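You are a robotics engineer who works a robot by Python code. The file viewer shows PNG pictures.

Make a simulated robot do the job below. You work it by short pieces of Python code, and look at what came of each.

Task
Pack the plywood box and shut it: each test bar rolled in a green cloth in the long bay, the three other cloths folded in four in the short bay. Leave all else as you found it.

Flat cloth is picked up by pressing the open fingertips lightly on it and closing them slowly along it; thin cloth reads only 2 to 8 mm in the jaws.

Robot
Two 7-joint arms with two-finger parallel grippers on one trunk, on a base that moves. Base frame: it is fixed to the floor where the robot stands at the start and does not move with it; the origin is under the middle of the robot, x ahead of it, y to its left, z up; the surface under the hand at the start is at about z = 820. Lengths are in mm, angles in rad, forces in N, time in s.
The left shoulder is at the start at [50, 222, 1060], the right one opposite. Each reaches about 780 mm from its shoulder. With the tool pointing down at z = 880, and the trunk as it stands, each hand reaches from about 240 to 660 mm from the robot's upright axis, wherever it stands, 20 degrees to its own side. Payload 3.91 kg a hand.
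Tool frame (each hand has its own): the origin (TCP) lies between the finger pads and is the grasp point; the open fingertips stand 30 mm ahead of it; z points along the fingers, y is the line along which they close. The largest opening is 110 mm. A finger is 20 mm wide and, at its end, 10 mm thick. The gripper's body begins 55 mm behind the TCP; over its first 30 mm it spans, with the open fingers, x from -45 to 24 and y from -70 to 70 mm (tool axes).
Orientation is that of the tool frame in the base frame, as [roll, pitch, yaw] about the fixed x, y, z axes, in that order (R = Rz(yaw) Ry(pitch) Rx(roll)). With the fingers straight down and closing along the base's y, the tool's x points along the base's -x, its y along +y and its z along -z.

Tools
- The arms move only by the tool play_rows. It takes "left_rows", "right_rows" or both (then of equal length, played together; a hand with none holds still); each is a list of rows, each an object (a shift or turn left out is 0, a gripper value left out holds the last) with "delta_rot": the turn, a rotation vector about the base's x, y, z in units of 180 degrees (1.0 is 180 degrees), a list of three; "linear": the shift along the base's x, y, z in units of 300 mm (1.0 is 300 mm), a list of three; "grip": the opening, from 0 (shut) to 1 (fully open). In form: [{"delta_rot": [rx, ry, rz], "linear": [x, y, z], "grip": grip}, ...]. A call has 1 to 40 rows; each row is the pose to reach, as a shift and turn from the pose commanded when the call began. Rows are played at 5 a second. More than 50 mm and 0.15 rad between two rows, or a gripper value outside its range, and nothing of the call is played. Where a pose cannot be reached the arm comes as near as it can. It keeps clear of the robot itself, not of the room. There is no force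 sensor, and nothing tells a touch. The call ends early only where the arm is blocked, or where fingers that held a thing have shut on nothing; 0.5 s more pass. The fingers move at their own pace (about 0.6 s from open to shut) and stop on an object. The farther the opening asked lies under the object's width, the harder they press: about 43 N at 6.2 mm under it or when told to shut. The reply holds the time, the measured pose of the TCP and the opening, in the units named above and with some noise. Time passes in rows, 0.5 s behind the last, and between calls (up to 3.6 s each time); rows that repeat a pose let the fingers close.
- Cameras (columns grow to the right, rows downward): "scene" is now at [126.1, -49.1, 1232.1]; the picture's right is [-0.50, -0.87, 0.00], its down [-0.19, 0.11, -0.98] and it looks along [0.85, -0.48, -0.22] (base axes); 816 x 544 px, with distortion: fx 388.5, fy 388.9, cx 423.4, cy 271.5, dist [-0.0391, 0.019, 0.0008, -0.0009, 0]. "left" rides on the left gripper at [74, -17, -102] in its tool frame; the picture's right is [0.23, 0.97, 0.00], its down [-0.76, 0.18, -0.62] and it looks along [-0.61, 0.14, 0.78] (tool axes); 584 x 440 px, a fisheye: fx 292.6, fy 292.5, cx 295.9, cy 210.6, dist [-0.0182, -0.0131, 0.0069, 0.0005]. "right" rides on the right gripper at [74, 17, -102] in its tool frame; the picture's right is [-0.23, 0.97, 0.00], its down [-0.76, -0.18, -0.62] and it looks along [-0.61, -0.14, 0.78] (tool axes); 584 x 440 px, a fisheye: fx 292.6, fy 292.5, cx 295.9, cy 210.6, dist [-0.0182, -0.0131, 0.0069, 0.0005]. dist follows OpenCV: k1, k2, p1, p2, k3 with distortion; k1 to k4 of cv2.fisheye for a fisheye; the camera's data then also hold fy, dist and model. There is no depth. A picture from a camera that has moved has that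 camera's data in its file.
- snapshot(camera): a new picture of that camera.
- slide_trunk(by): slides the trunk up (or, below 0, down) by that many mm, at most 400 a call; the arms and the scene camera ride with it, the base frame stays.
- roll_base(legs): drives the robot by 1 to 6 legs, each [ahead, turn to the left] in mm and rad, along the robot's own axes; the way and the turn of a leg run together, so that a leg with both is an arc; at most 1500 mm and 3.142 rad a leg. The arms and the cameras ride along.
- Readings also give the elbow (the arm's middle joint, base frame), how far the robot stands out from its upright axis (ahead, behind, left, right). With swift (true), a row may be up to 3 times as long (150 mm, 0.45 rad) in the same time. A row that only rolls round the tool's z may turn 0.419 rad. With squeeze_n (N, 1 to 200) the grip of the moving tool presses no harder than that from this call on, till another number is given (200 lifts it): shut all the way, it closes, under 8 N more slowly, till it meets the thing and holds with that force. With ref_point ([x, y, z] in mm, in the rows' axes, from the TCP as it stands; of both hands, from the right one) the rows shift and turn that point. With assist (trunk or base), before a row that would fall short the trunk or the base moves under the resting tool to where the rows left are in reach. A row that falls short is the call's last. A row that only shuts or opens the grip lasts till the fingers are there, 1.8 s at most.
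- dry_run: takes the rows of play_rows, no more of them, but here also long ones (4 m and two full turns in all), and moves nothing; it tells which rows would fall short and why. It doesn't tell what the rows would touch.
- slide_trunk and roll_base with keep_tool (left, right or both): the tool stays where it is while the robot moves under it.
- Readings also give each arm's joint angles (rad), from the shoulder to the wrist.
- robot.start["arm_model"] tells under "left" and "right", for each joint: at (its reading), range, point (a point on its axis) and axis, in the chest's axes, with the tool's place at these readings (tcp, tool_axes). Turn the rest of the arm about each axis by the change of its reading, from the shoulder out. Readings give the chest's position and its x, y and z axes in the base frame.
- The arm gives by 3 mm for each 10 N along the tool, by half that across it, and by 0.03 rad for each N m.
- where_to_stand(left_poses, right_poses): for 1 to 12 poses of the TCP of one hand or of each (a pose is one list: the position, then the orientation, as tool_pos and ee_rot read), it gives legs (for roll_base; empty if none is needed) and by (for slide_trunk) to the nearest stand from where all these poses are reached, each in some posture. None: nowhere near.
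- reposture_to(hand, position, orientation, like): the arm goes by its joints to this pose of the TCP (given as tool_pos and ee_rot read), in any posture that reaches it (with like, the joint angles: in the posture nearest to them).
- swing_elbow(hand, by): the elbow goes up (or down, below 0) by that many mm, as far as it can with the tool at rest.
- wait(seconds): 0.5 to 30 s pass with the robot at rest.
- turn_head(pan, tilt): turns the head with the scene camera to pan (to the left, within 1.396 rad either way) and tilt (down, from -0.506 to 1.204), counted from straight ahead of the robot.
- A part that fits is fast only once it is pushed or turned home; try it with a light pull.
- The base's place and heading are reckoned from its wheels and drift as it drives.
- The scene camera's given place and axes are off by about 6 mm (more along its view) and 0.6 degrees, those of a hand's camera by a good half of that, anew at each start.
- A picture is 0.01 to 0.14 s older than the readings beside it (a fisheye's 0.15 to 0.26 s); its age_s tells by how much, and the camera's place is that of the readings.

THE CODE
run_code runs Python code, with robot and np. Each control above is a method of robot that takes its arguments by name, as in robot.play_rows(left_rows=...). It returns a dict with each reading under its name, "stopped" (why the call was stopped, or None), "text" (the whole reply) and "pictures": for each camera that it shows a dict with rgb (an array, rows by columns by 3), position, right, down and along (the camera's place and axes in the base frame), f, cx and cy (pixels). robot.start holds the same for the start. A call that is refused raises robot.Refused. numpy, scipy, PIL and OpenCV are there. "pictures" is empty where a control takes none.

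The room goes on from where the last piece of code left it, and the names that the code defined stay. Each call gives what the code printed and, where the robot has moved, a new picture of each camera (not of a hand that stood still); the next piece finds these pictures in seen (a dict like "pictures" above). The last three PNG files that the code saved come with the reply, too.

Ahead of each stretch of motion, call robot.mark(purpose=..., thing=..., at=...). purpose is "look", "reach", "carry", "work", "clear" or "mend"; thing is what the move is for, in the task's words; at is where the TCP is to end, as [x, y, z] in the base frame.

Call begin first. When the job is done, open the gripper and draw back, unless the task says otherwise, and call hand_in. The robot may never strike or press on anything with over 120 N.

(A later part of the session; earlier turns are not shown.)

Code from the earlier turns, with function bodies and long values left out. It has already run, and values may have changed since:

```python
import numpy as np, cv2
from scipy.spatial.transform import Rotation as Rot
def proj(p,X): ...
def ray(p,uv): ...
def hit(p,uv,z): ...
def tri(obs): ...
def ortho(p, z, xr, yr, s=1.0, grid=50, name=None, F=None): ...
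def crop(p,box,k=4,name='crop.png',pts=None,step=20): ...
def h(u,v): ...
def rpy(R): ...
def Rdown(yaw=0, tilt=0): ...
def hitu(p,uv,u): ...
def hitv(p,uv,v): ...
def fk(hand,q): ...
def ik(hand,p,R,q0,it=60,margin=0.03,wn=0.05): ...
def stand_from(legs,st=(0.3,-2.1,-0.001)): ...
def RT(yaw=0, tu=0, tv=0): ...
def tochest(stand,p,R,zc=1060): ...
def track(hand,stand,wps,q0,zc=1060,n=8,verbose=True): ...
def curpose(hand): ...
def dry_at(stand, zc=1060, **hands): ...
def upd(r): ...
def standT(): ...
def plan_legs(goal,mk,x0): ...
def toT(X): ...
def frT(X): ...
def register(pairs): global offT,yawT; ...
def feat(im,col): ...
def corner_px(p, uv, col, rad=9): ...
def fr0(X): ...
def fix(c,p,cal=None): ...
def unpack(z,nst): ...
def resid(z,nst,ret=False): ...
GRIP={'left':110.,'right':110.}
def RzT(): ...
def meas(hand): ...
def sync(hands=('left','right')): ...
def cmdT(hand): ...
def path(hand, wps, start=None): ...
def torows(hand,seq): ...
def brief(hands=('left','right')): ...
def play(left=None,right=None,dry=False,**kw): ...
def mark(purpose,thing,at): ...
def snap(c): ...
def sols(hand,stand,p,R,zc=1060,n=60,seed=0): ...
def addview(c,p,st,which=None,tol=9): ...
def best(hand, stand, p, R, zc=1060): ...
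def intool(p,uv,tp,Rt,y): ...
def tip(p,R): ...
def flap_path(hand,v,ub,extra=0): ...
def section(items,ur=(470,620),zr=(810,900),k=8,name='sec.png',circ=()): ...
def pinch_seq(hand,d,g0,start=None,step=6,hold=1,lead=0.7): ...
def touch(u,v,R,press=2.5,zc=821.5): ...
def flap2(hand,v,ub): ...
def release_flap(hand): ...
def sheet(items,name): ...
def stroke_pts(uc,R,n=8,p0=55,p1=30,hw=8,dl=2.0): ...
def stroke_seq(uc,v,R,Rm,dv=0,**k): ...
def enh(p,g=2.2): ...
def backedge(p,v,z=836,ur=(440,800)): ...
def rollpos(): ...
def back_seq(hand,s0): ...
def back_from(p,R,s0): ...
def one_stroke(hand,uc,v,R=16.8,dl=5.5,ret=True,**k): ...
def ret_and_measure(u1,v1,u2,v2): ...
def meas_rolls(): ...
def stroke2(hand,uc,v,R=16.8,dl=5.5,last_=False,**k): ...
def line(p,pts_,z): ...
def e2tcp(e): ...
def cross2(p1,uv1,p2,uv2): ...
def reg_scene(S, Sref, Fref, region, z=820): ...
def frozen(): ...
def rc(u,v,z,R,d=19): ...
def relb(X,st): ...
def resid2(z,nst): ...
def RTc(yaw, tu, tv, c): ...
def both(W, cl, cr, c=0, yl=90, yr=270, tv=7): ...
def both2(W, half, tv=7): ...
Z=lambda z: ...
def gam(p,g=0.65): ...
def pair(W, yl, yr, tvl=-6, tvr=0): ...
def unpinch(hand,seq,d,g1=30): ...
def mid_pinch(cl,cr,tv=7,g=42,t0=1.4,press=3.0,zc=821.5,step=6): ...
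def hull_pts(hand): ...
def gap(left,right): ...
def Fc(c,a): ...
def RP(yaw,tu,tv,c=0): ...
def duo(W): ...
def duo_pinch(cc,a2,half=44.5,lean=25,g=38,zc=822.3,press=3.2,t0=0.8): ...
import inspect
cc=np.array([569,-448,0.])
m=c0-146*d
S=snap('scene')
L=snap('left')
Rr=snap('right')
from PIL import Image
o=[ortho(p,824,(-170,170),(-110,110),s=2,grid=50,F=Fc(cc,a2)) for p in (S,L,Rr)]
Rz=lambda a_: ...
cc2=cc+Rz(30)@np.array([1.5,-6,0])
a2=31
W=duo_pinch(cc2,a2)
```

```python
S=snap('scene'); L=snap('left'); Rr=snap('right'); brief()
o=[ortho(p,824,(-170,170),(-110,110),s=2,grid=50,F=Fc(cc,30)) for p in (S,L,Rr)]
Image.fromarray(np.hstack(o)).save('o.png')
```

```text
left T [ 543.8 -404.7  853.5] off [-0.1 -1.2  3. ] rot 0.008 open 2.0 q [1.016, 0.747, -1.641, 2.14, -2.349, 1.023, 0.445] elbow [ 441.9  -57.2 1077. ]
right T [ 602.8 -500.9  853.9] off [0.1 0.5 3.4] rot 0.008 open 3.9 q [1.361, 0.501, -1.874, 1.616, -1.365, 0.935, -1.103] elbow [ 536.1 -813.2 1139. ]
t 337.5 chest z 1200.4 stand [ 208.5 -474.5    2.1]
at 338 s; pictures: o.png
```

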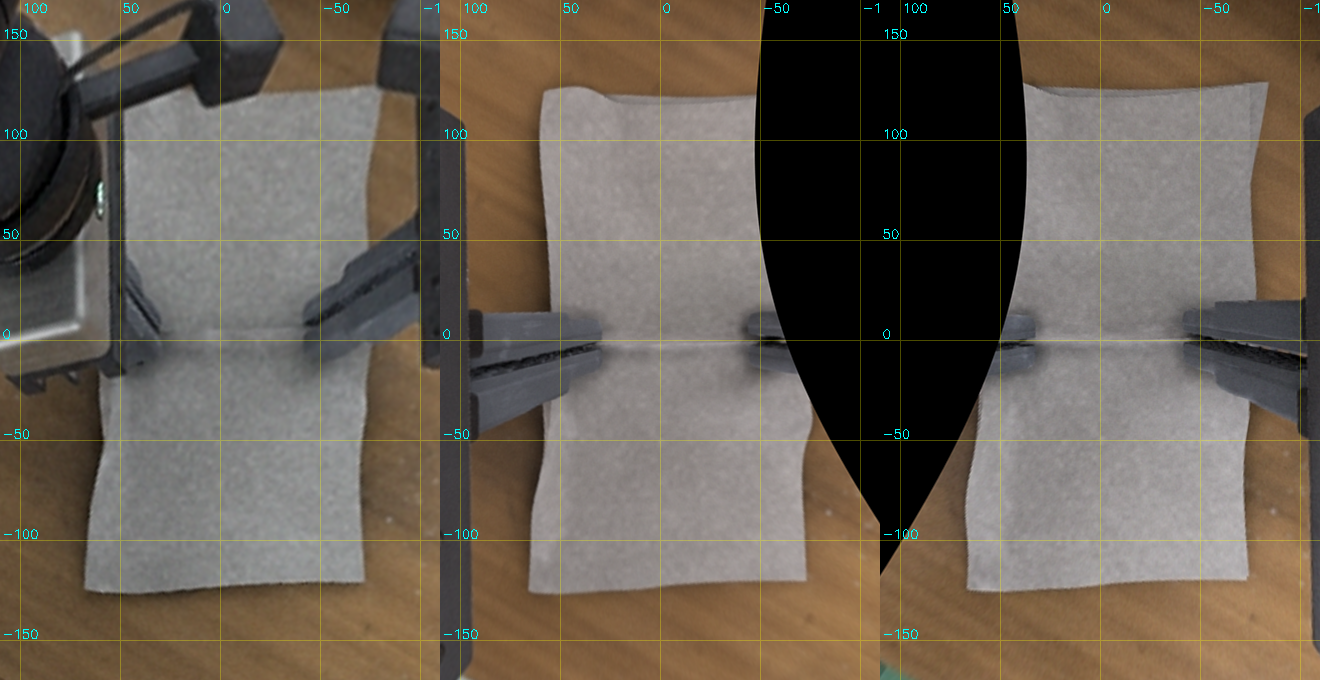

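```python
W=duo([(0.9,cc2+Z(880),a2,44.5,25,0,0),(2.2,(610,-430,972),20,44.5,25,4,0)])
print(gap(**W))
mark('work','white cloth',(610,-430,1000))
r=play(**W)
```

```text
(np.float64(21.8), 7)
!! None {"left joints allow a turn about the tool's z of": [3.142, -2.967], "right joints allow a turn about the tool's z of": [4.363, -2.269]}
left T [ 588.6 -377.   999.2] off [-0.1 -0.1  0.1] rot 0.004 open 2.0 q [1.351, 0.848, -1.435, 2.19, -1.805, 1.201, 0.066] elbow [ 452.1  -34.4 1157. ]
right T [ 627.8 -484.   999.6] off [0.  0.4 0.5] rot 0.002 open 3.6 q [1.627, 0.56, -1.735, 1.78, -1.304, 1.056, -0.766] elbow [ 535.3 -827.7 1211. ]
t 340.3 chest z 1200.0 stand [ 208.5 -474.5    2.1]
at 341 s; pictures: scene, right, left
```

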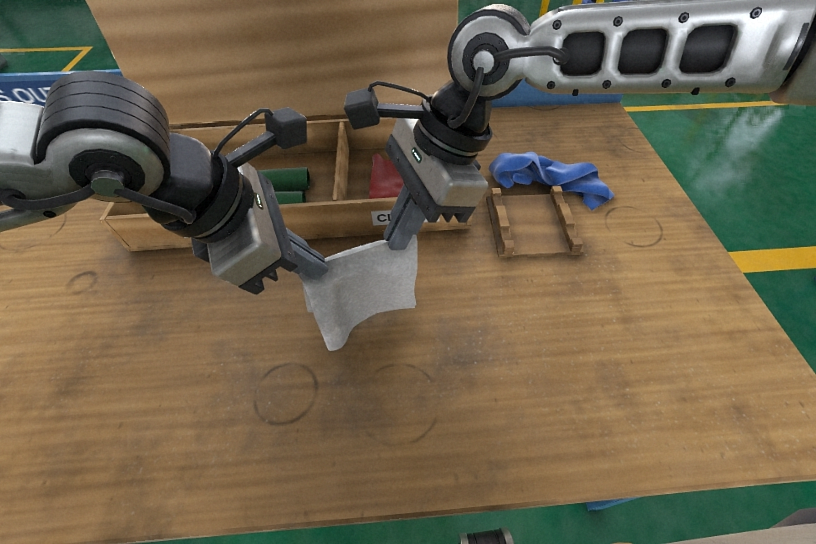

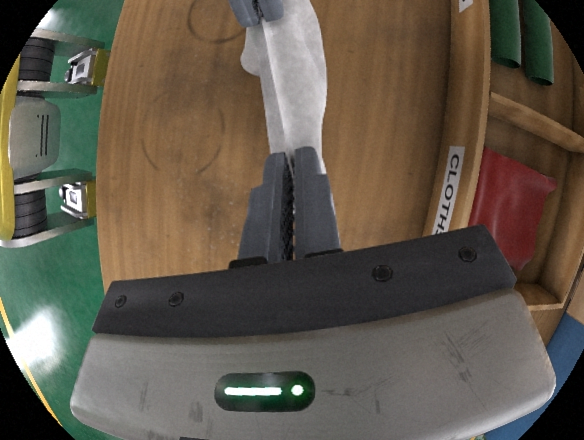

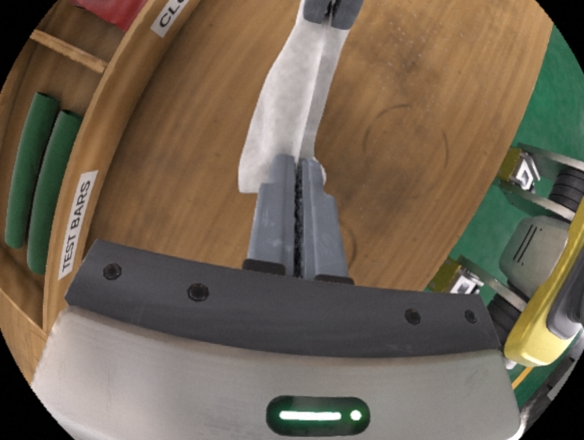

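```python
S=snap('scene'); L=snap('left'); Rr=snap('right')
o=[ortho(p,838,(770,1030),(-610,-360),s=2,grid=50) for p in (S,Rr)]
Image.fromarray(np.hstack([gam(x) if False else x for x in o])).save('o.png')
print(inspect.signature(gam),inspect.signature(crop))
```

```text
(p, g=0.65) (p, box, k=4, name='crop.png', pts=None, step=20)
at 342 s; pictures: o.png
```

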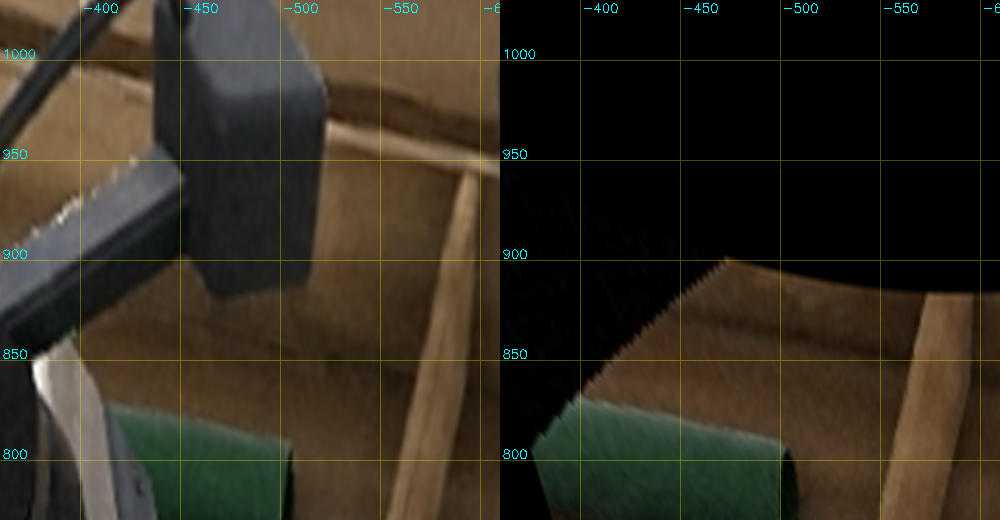

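```python
Sx=seen.get('scene') if False else S
o=[ortho(p,838,(770,1030),(-610,-360),s=2,grid=50,F=frT) for p in (S,Rr)]
Image.fromarray(np.hstack(o)).save('o.png')
crop(Rr,(440,120,584,330),k=4,name='c.png')
```

```text
at 342 s; pictures: o.png, c.png
```

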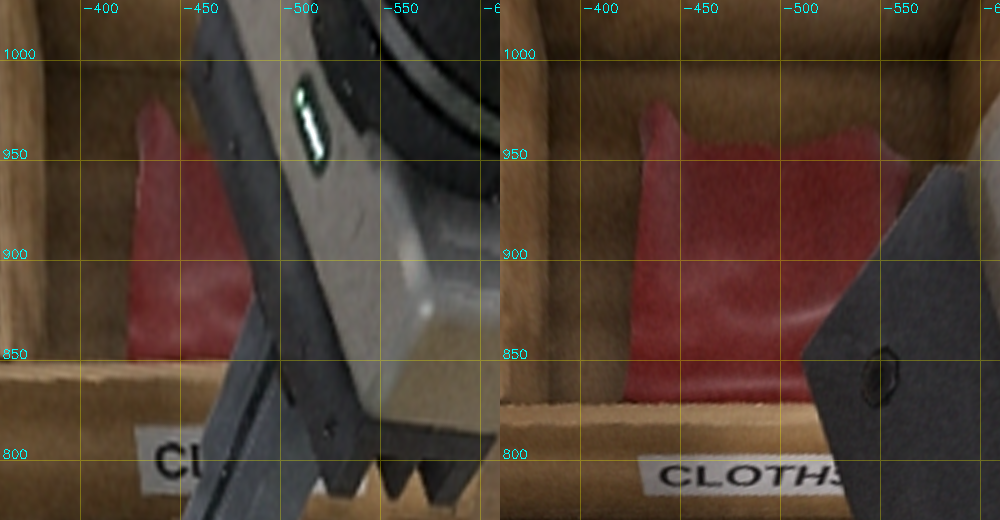

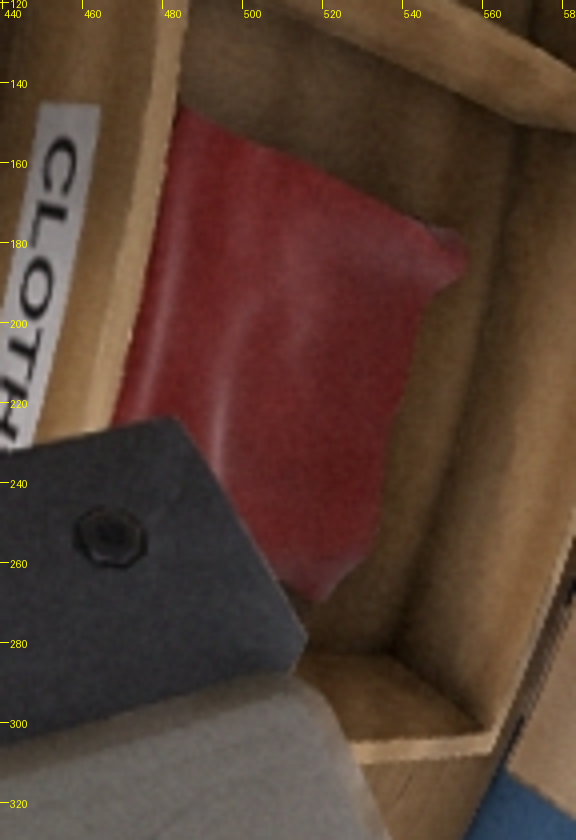

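```python
vb=-483.5
W=duo([(1.4,(780,-470,1040),5,44.5,25,28,0),(2.8,(977,vb,984),0,44.5,25,56,0),(3.2,(960,vb,958),0,44.5,25,51,0),(4.0,(899,vb,900),0,44.5,25,32,0),(5.2,(838,vb,855),0,44.5,25,11,0)])
print(gap(**W))
mark('carry','white cloth',(838,vb,885))
r=play(**W)
```

```text
(np.float64(21.9), 2)
!! None {"left joints allow a turn about the tool's z of": [1.571, -4.189], "right joints allow a turn about the tool's z of": [4.363, -1.745]}
left T [ 832.7 -426.7  881.6] off [-0.1 -0.4 -0.1] rot 0.005 open 2.0 q [1.244, 0.051, -1.34, 0.524, -1.552, 1.066, -1.307] elbow [ 536.2 -246.  1109. ]
right T [ 832.8 -540.1  882. ] off [0.  0.6 0.3] rot 0.002 open 2.2 q [1.314, 0.278, -1.614, 0.771, -1.323, 0.953, -1.215] elbow [ 552.2 -749.  1125. ]
t 347.8 chest z 1200.2 stand [ 208.5 -474.5    1.9]
at 348 s; pictures: scene, right, left
```

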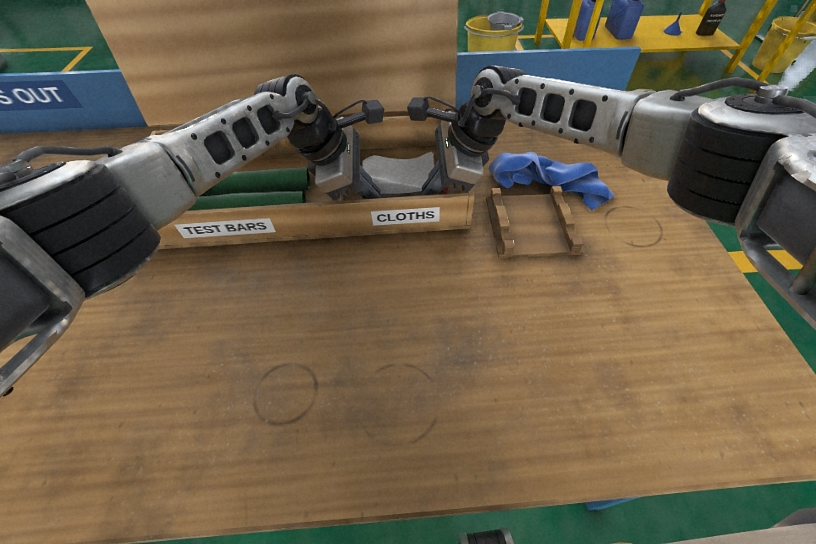

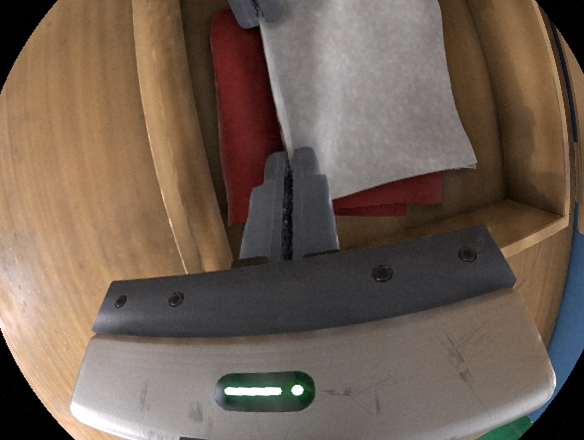

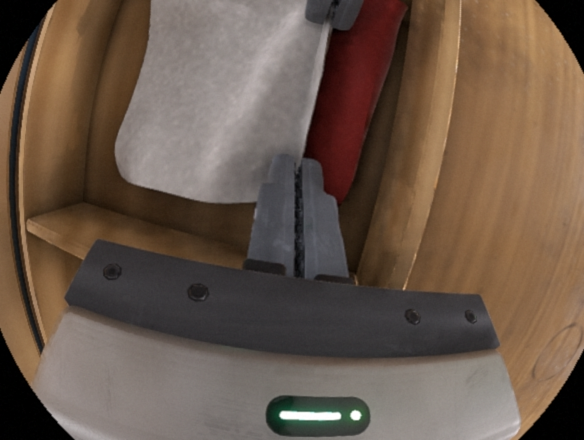

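```python
S=snap('scene')
crop(S,(470,135,640,270),k=6,name='c.png')
o=ortho(S,824,(680,1020),(-930,-600),s=2.5,grid=50,F=frT); Image.fromarray(o).save('o.png')
```

```text
at 348 s; pictures: c.png, o.png
```

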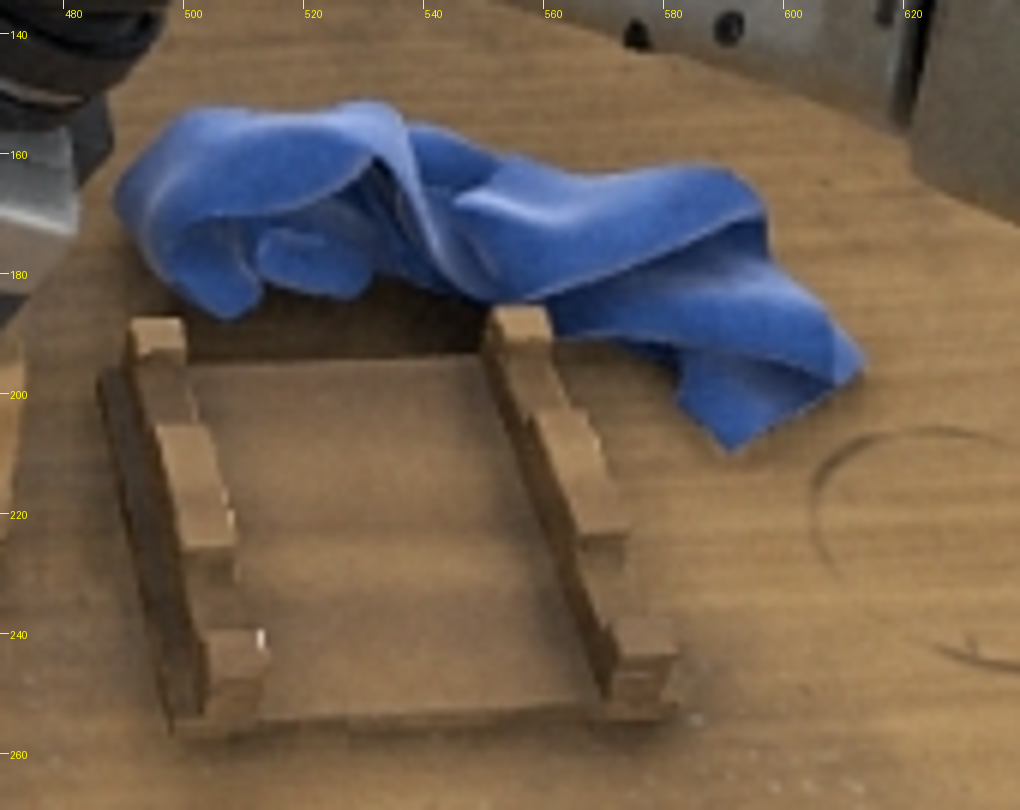

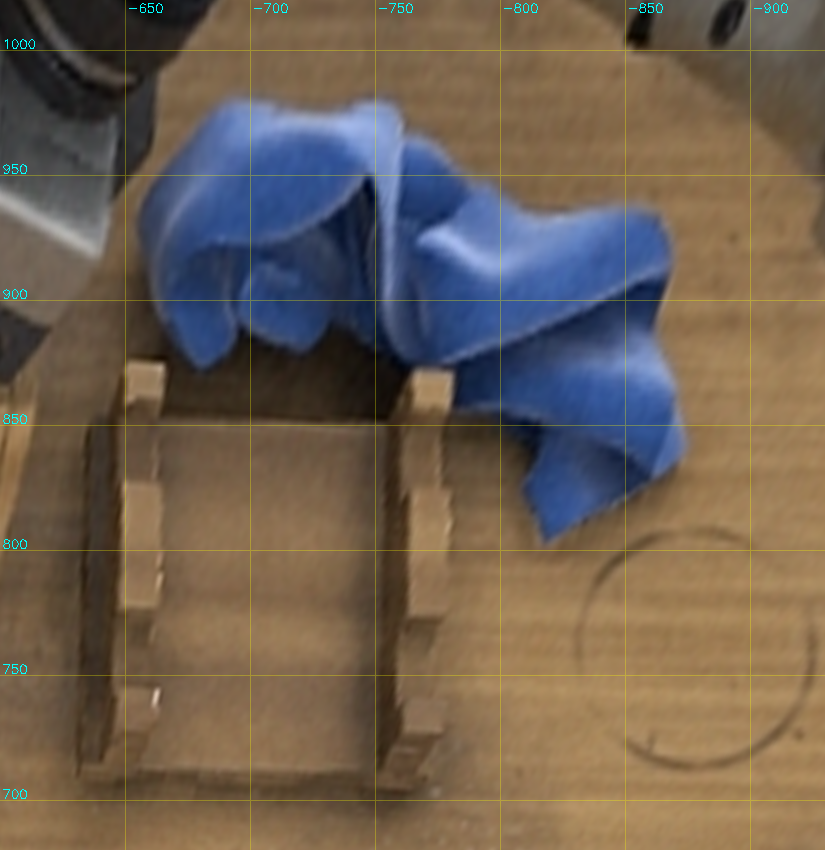

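```python
W=duo([(0.2,(838,vb,855),0,44.5,25,11,12,'stop'),(0.6,(830,vb,856),0,44.5,25,10,24),(1.0,(828,vb,873),0,46,25,10,24),(1.8,(822,vb,945),0,60,22,10,30)])
Rh=RP(270,15,0,-21)
Rl=RP(90,0,-50,0)
WR=W['right']+path('right',[(0.8,tip([805,-680,975],RP(270,13,10,-8)),RP(270,13,10,-8),34),(2.2,tip([803,-820,905],Rh),Rh,36)],start=W['right'][-1][:2])
WL=W['left']+path('left',[(0.8,tip([740,-365,985],RP(90,6,-32)),RP(90,6,-32),34),(2.2,tip([590,-290,985],Rl),Rl,40)],start=W['left'][-1][:2])
print([round(x[2]) for x in WR]); print(gap(WL,WR))
print(play(left=WL,right=WR,dry=True))
```

```text
[12, 18, 24, 24, 24, 26, 27, 28, 30, 8, 17, 26, 34, 34, 35, 35, 35, 35, 36, 36]
(np.float64(22.3), 0)
left 20 rows, max step 36 mm 0.063 rad
right 20 rows, max step 45 mm 0.092 rad
DRY: every row is in reach
{'stopped': None, 'text': 'every row is in reach', 'every row is in reach': '', 'pictures': {}}
at 348 s; pictures: scene
```

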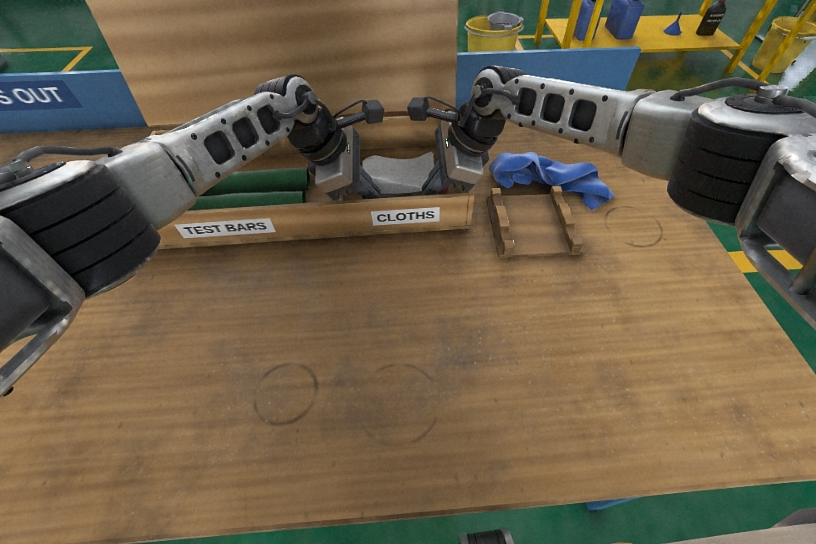

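```python
def cat(hand,seq,wps):
    g0=GRIP[hand]; GRIP[hand]=seq[-1][2]
    try: out=seq+path(hand,wps,start=seq[-1][:2])
    finally: GRIP[hand]=g0
    return out
WR=cat('right',W['right'],[(0.8,tip([805,-680,975],RP(270,13,10,-8)),RP(270,13,10,-8),34),(2.2,tip([803,-820,905],Rh),Rh,36)])
WL=cat('left',W['left'],[(0.8,tip([740,-365,985],RP(90,6,-32)),RP(90,6,-32),34),(2.2,tip([590,-290,985],Rl),Rl,40)])
print([round(x[2]) for x in WR]); print([round(x[2]) for x in WL])
mark('clear','white cloth',(822,vb,975))
r=play(left=WL[:9],right=WR[:9]) if False else None
mark('reach','blue cloth',(803,-820,935))
r=play(left=WL,right=WR)
S=snap('scene'); Rr=snap('right')
o=[ortho(p,824,(760,1000),(-900,-630),s=2.4,grid=50,F=frT) for p in (S,Rr)]
Image.fromarray(np.hstack(o)).save('o.png')
```

```text
[12, 18, 24, 24, 24, 26, 27, 28, 30, 31, 32, 33, 34, 34, 35, 35, 35, 35, 36, 36]
[12, 18, 24, 24, 24, 26, 27, 28, 30, 31, 32, 33, 34, 35, 36, 37, 37, 38, 39, 40]
!! None {"left joints allow a turn about the tool's z of": [1.92, -4.363], "right joints allow a turn about the tool's z of": [3.665, -2.269]}
left T [ 589.3 -267.5 1004.7] off [-0.7 -0.5  0.4] rot 0.003 open 39.2 q [0.972, 1.237, -1.112, 1.923, -1.0, 1.086, -1.178] elbow [ 341.8   26.7 1143. ]
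right T [ 795.8 -817.5  934. ] off [ 0.1 -0.3  0. ] rot 0.004 open 36.4 q [1.59, 0.833, -1.897, 1.241, -1.662, 1.105, -0.705] elbow [ 490.2 -895.4 1198. ]
t 357.1 chest z 1200.1 stand [ 208.5 -474.5    1.9]
at 357 s; pictures: scene, right, left, o.png
```

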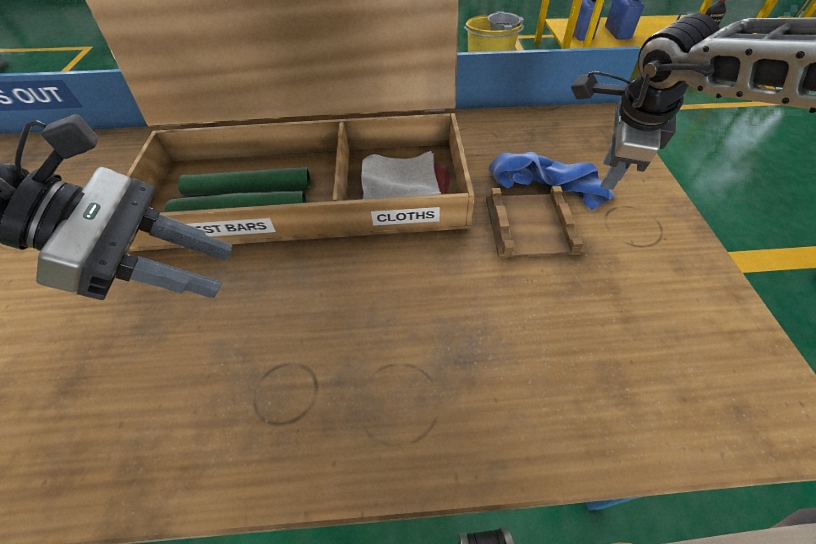

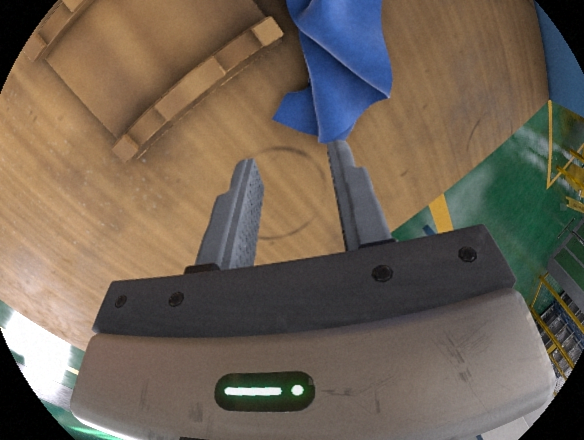

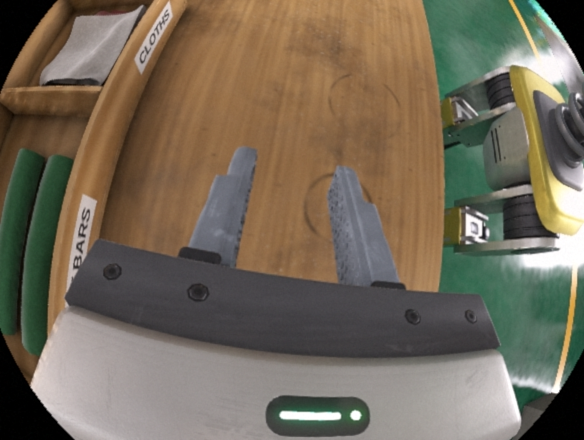

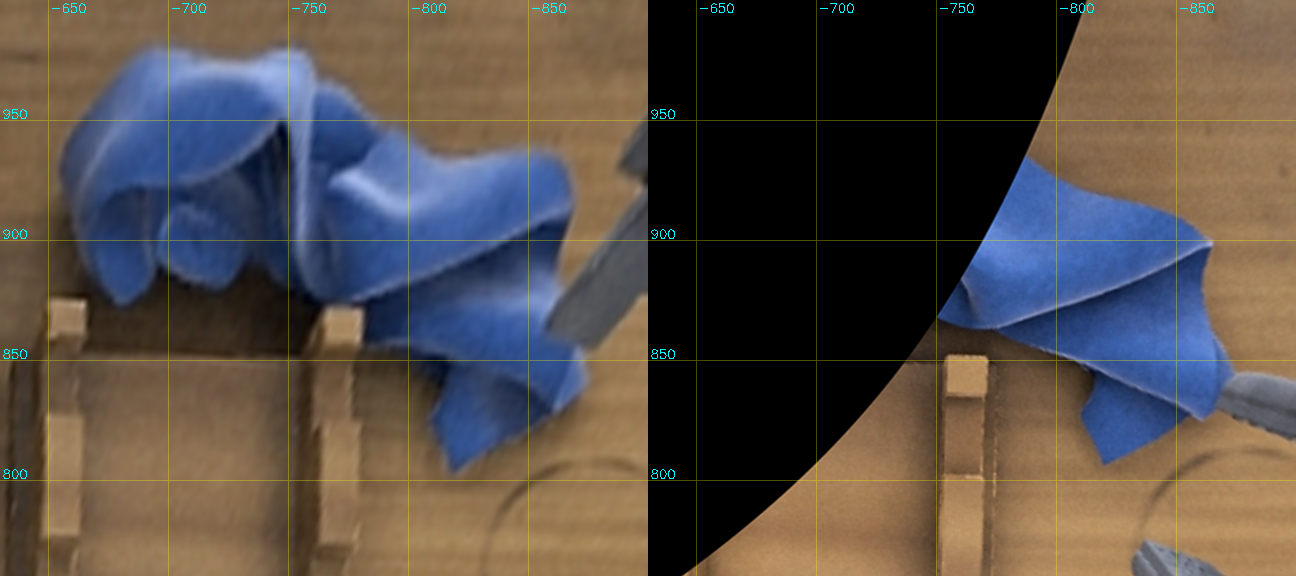

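```python
Rr=snap('right'); L=snap('left')
crop(gam(Rr),(250,0,410,160),k=6,name='c.png')
crop(gam(L),(20,0,170,110),k=6,name='c2.png')
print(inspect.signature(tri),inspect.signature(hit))
```

```text
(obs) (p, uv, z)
at 357 s; pictures: c.png, c2.png
```

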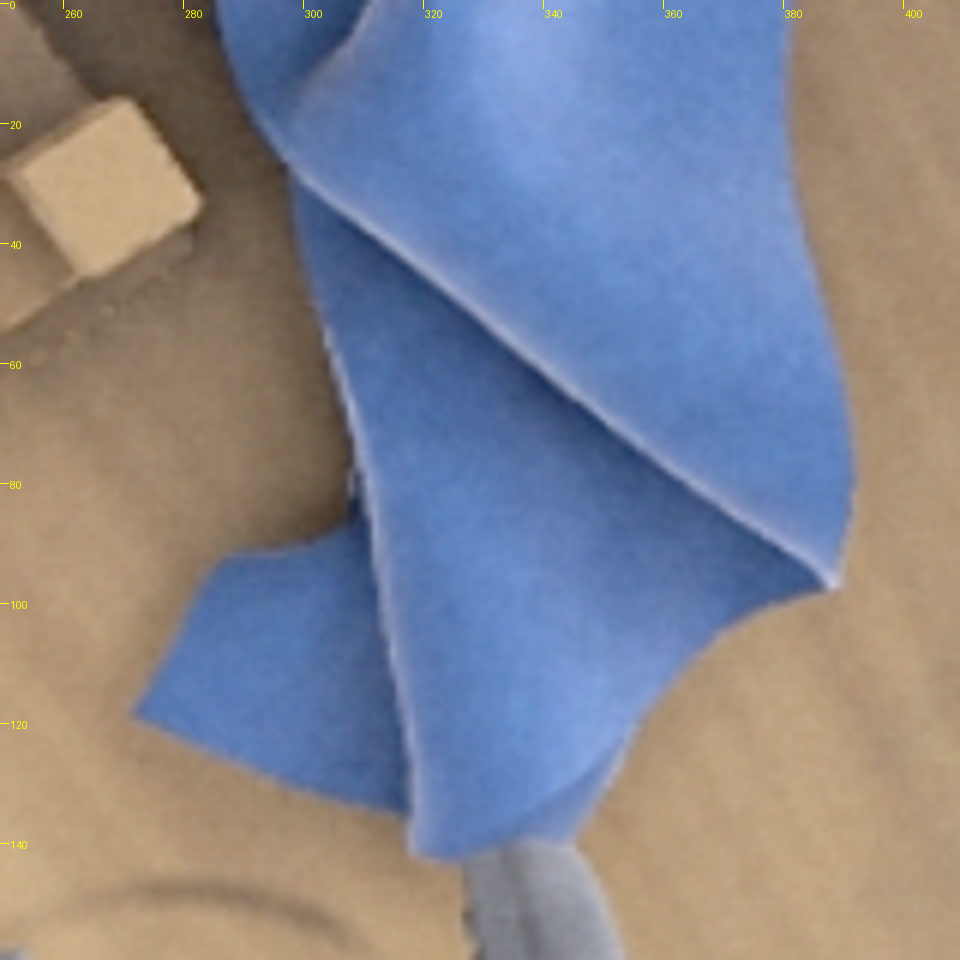

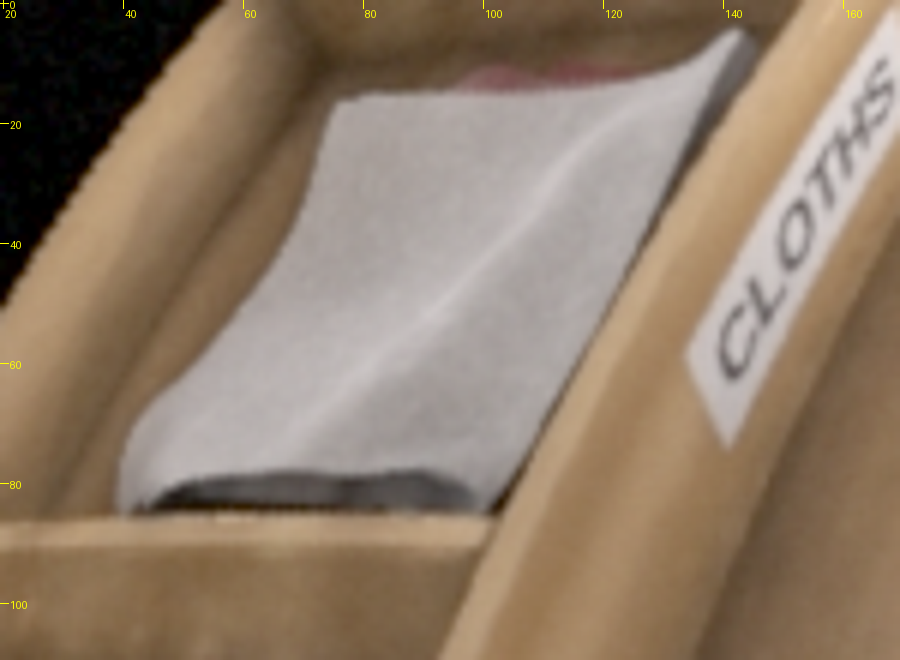

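```python
def T3(obs):
    r=tri(obs); 
    return r
for nm,a_,b_ in [('corner',(591,209.5),(271.5,118.3)),('kink',(582.3,200.5),(286,93)),('tip2',(597,169.5),(389,97)),('foldend',(608.5,198.5),(318,141)),('fold',(585,192.5),(308,75))]:
    r=tri([(S,a_),(Rr,b_)]); print(nm, toT(r[0]) if isinstance(r,tuple) else toT(r), r[1] if isinstance(r,tuple) else '')
for b_ in [(271.5,118.3),(286,93),(308,86),(317,135)]: print(toT(hit(Rr,b_,822)))
```

```text
corner [ 806.6 -820.2  821.5] [0.20787564859152205, 0.4380876864331769]
kink [ 827.2 -809.6  824.9] [0.12359019777953581, 0.2743032906267785]
tip2 [ 892.5 -855.1  840.6] [0.12462128641310463, 0.2694957402315044]
foldend [ 825.1 -857.2  828.5] [0.2373135214530399, 0.4794349118828957]
fold [ 846.2 -813.3  827.3] [3.522928008479572, 7.886242538283856]
[ 806.5 -820.3  822. ]
[ 827.2 -810.7  822. ]
[ 844.2 -816.5  822. ]
[ 827.6 -856.   822. ]
at 357 s; pictures: none, as the robot has not moved
```

```python
A=np.array([806.6,-820.2,0]); th=-26; n=np.array([np.cos(np.radians(th)),np.sin(np.radians(th)),0]); mm=np.array([-n[1],n[0],0])
Rg=RP(270,0,8,th); g=26
q=A+n*8.5+mm*3
p=touch(q[0],q[1],Rg,press=3.2,zc=821.3)
W=path('right',[(1.0,p+Z(22),Rg,g),(1.6,p,None,g)]); W=W+[W[-1]]+pinch_seq('right',[0,0,0],g,start=W[-1][:2],step=4.6)
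print([round(w[2]) for w in W]); print(play(right=W,dry=True))
```

```text
[34, 32, 30, 28, 26, 26, 26, 26, 26, 21, 17, 12, 0, 0]
right 14 rows, max step 17 mm 0.090 rad
DRY: every row is in reach
{'stopped': None, 'text': 'every row is in reach', 'every row is in reach': '', 'pictures': {}}
at 357 s; pictures: scene
```

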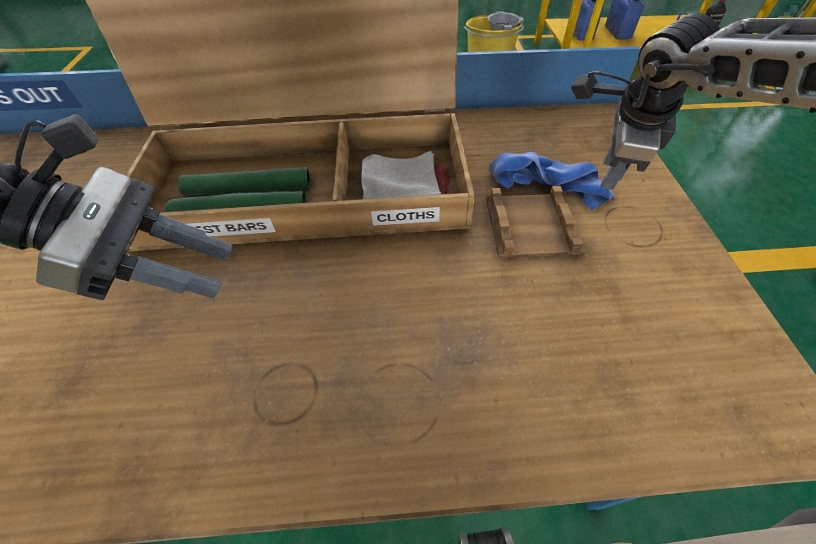

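```python
mark('reach','blue cloth',p)
r=play(right=W)
Rr=snap('right'); crop(gam(Rr),(220,60,400,220),k=5,name='c.png')
```

```text
!! None {"right joints allow a turn about the tool's z of": [4.189, -1.745]}
right T [ 814.5 -824.6  852.8] off [0.7 0.3 3.6] rot 0.007 open 1.4 q [1.316, 0.546, -1.726, 0.503, -1.286, 1.178, -1.178] elbow [ 528.3 -824.2 1131. ]
t 365.6 chest z 1200.1 stand [ 208.5 -474.5    2.1]
at 366 s; pictures: scene, right, c.png
```

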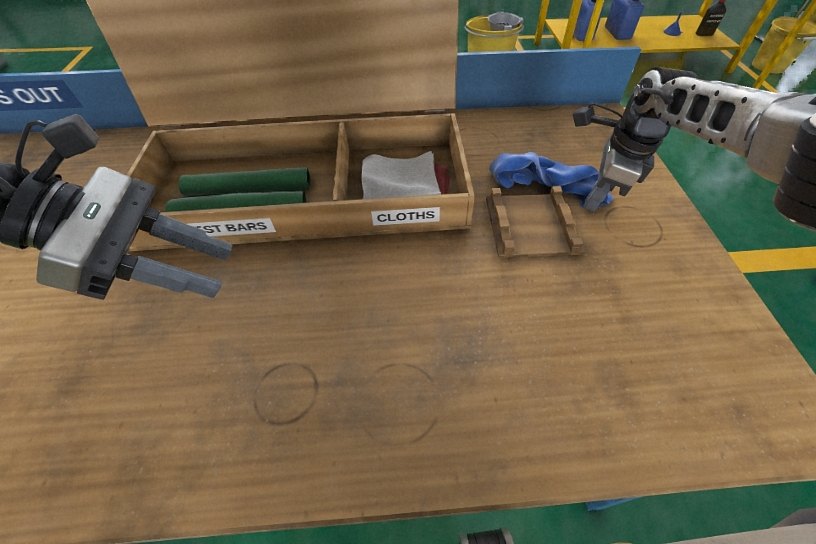

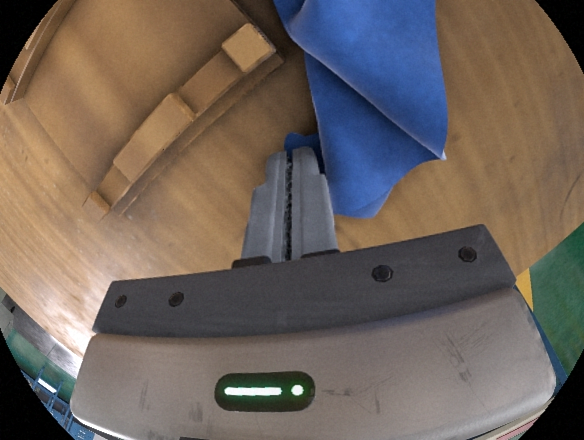

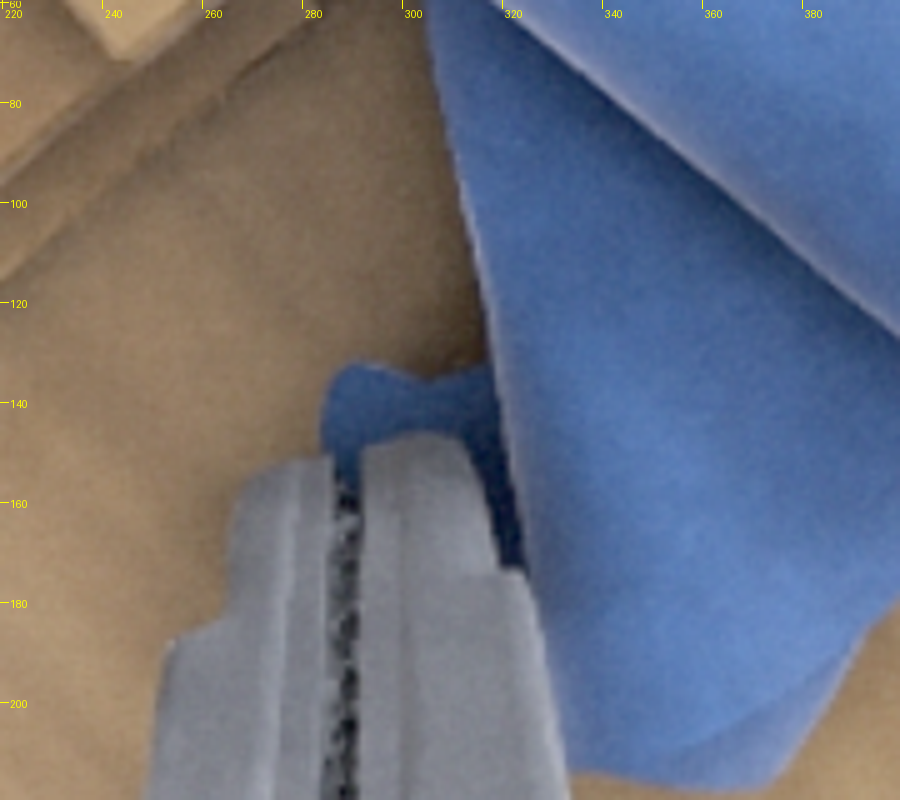

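```python
def wp(t,pt,R,g,*k): return (t,tip(np.array(pt,float),R),R,g)+k
W=path('right',[wp(0.6,(820,-830,850),RP(270,5,8,-26),0),wp(1.6,(865,-828,960),RP(270,24,8,-22),0),wp(2.6,(892,-812,1100),RP(270,40,8,-14),0),wp(3.8,(885,-790,1255),RP(270,52,8,-8),0)])
mark('carry','blue cloth',(865,-790,1275))
r=play(right=W)
```

```text
!! None {"right joints allow a turn about the tool's z of": [4.014, -1.92]}
right T [ 861.  -790.5 1273.9] off [-0.2  0.4  0.6] rot 0.006 open 0.0 q [2.056, 0.873, -1.696, 1.295, -1.731, 1.058, -0.979] elbow [ 460.4 -904.2 1294. ]
t 369.9 chest z 1199.6 stand [ 208.5 -474.5    2.1]
at 370 s; pictures: scene, right
```

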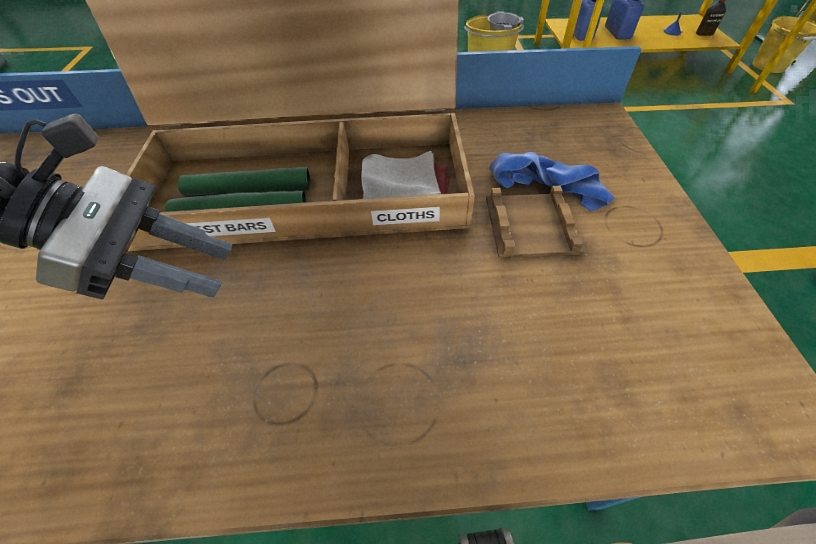

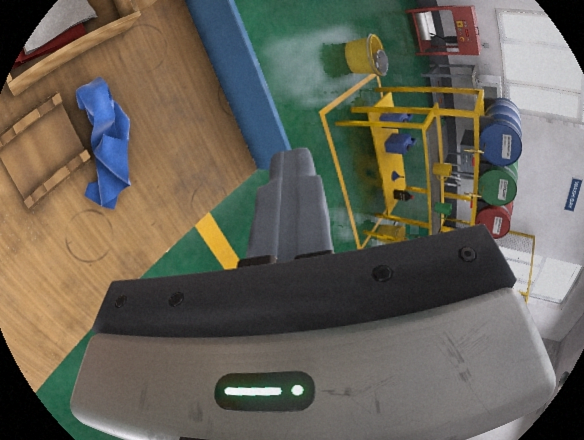

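```python
S=snap('scene'); Rr=snap('right'); RrHigh=Rr
o=[ortho(p,830,(770,990),(-900,-630),s=2.4,grid=50,F=frT) for p in (S,Rr)]
Image.fromarray(np.hstack(o)).save('o.png')
crop(gam(Rr),(50,65,160,220),k=6,name='c.png')
```

```text
at 370 s; pictures: o.png, c.png
```

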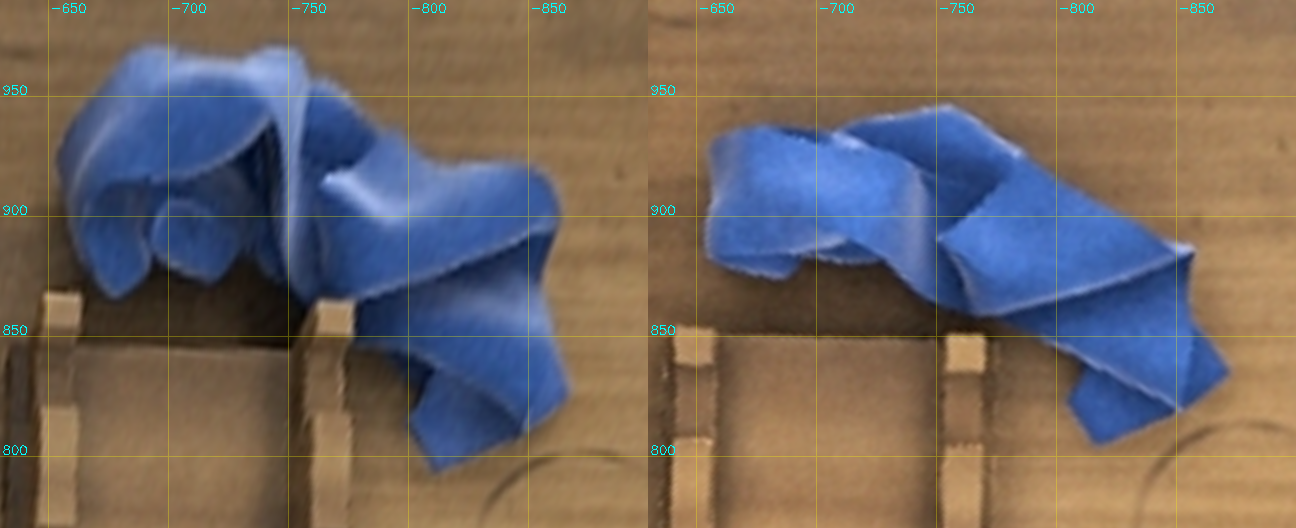

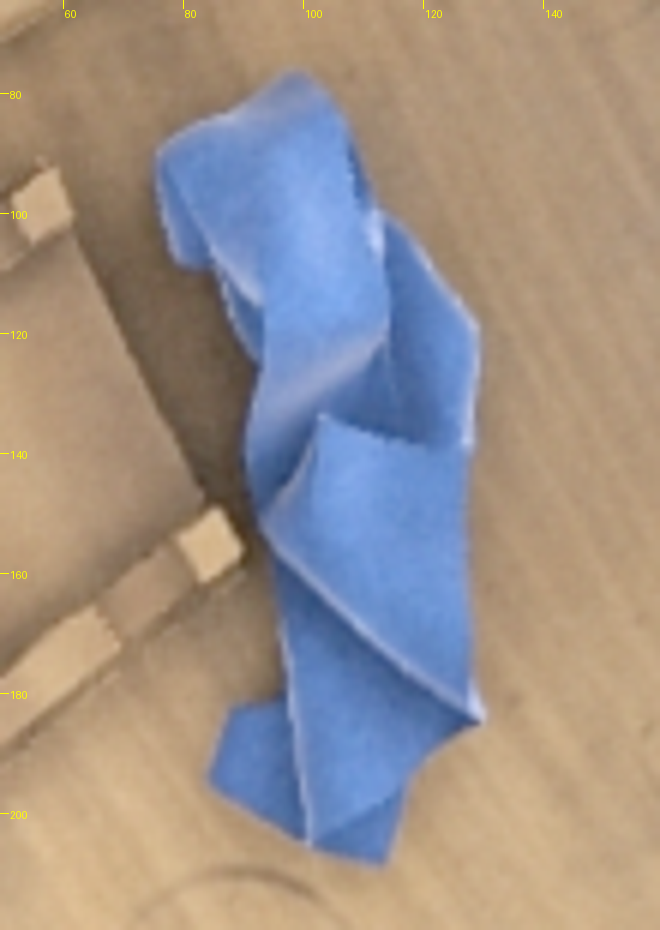

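```python
crop(gam(S,0.8),(520,140,625,215),k=9,name='c.png',step=10)
crop(gam(Rr,0.8),(75,95,140,215),k=8,name='c2.png',step=10)
print(toT(S['position']),toT(Rr['position']))
```

```text
[ 325.4 -484.6 1309.6] [ 791.6 -719.9 1356.5]
at 370 s; pictures: c.png, c2.png
```

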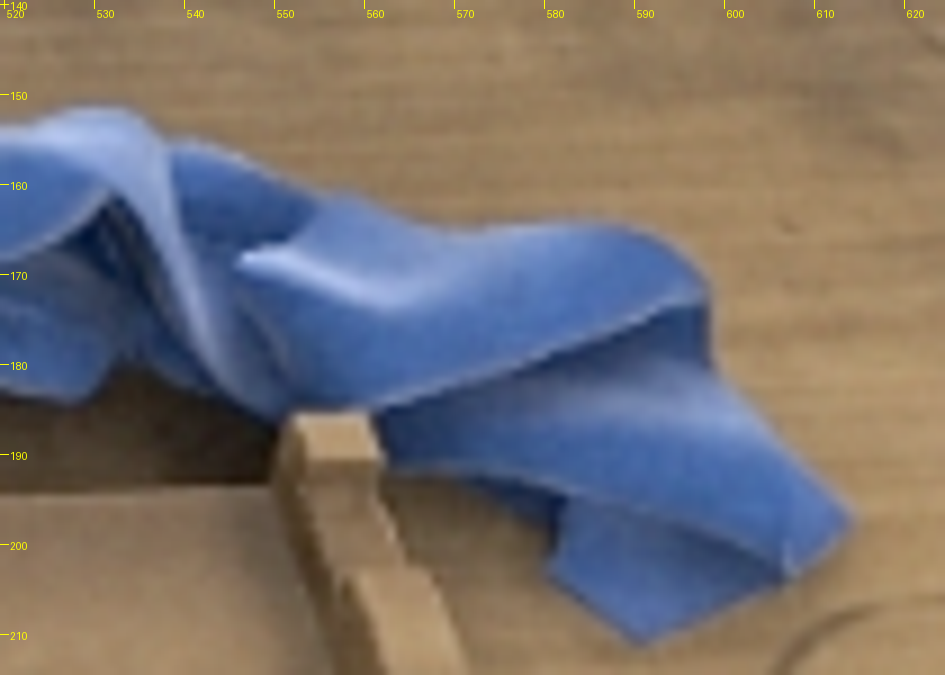

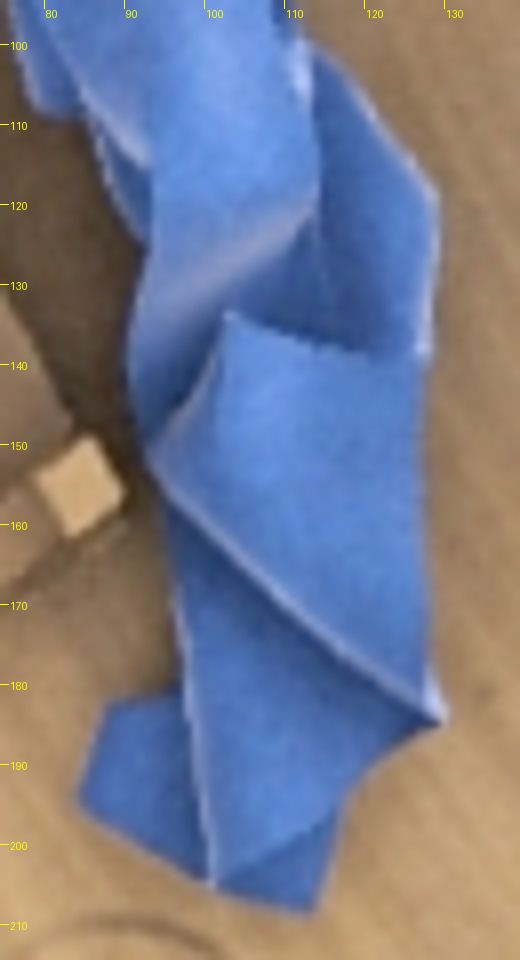

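```python
for nm,a_,b_ in [('A',(591,211),(83.8,194.5)),('kinkA',(580.5,202.5),(87.5,182.5)),('foldend',(607,203),(101,205.5)),('right',(614,197),(113.5,208.3)),('tip2',(597.5,172),(129.7,184.5)),('tipB',(546.3,168.3),(103,133.5)),('far',(555.5,161.5),(127,139.3)),('nearleft',(556,186.5),(93,152)),('nl2',(553,184),(93,152)),('farleft',(539,155.7),(128.7,118.7)),('arch',(531.5,160.5),(93.3,120))]:
    r=tri([(S,a_),(Rr,b_)]); print(nm, toT(r[0]), np.round(r[1],1))
```

```text
A [ 804.4 -818.5  819.7] [0.5 0.5]
kinkA [ 822.4 -804.5  824.3] [0. 0.]
foldend [ 819.5 -853.9  822.3] [0. 0.]
right [ 836.1 -874.3  820.4] [0. 0.]
tip2 [ 884.  -853.2  841. ] [0.4 0.4]
tipB [ 886.  -749.8  854.4] [0.6 0.6]
far [ 922.5 -783.4  839.5] [0.3 0.3]
nearleft [ 858.5 -766.6  833.2] [0.2 0.2]
nl2 [ 859.4 -763.3  837.7] [1.6 1.7]
farleft [ 942.4 -754.6  840.2] [0.4 0.4]
arch [ 879.3 -718.1  877.7] [1.  1.1]
at 370 s; pictures: none, as the robot has not moved
```

```python
Rf=RP(270,18,0,-15)
W=path('right',[wp(1.0,(880,-785,1090),RP(270,38,4,-11),30),wp(2.4,(872,-772,900),Rf,48)])
mark('mend','blue cloth',(863,-770,928))
r=play(right=W)
S=snap('scene'); Rr=snap('right'); crop(gam(Rr,0.8),(200,0,420,200),k=5,name='c.png')
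```

```text
!! None {"right joints allow a turn about the tool's z of": [3.84, -2.094]}
right T [ 863.  -769.6  928.6] off [-0.   0.   0.1] rot 0.004 open 47.9 q [1.527, 0.548, -1.871, 0.859, -1.58, 1.049, -0.906] elbow [ 536.8 -825.3 1182. ]
t 372.8 chest z 1200.1 stand [ 208.5 -474.5    2.1]
at 373 s; pictures: scene, right, c.png
```

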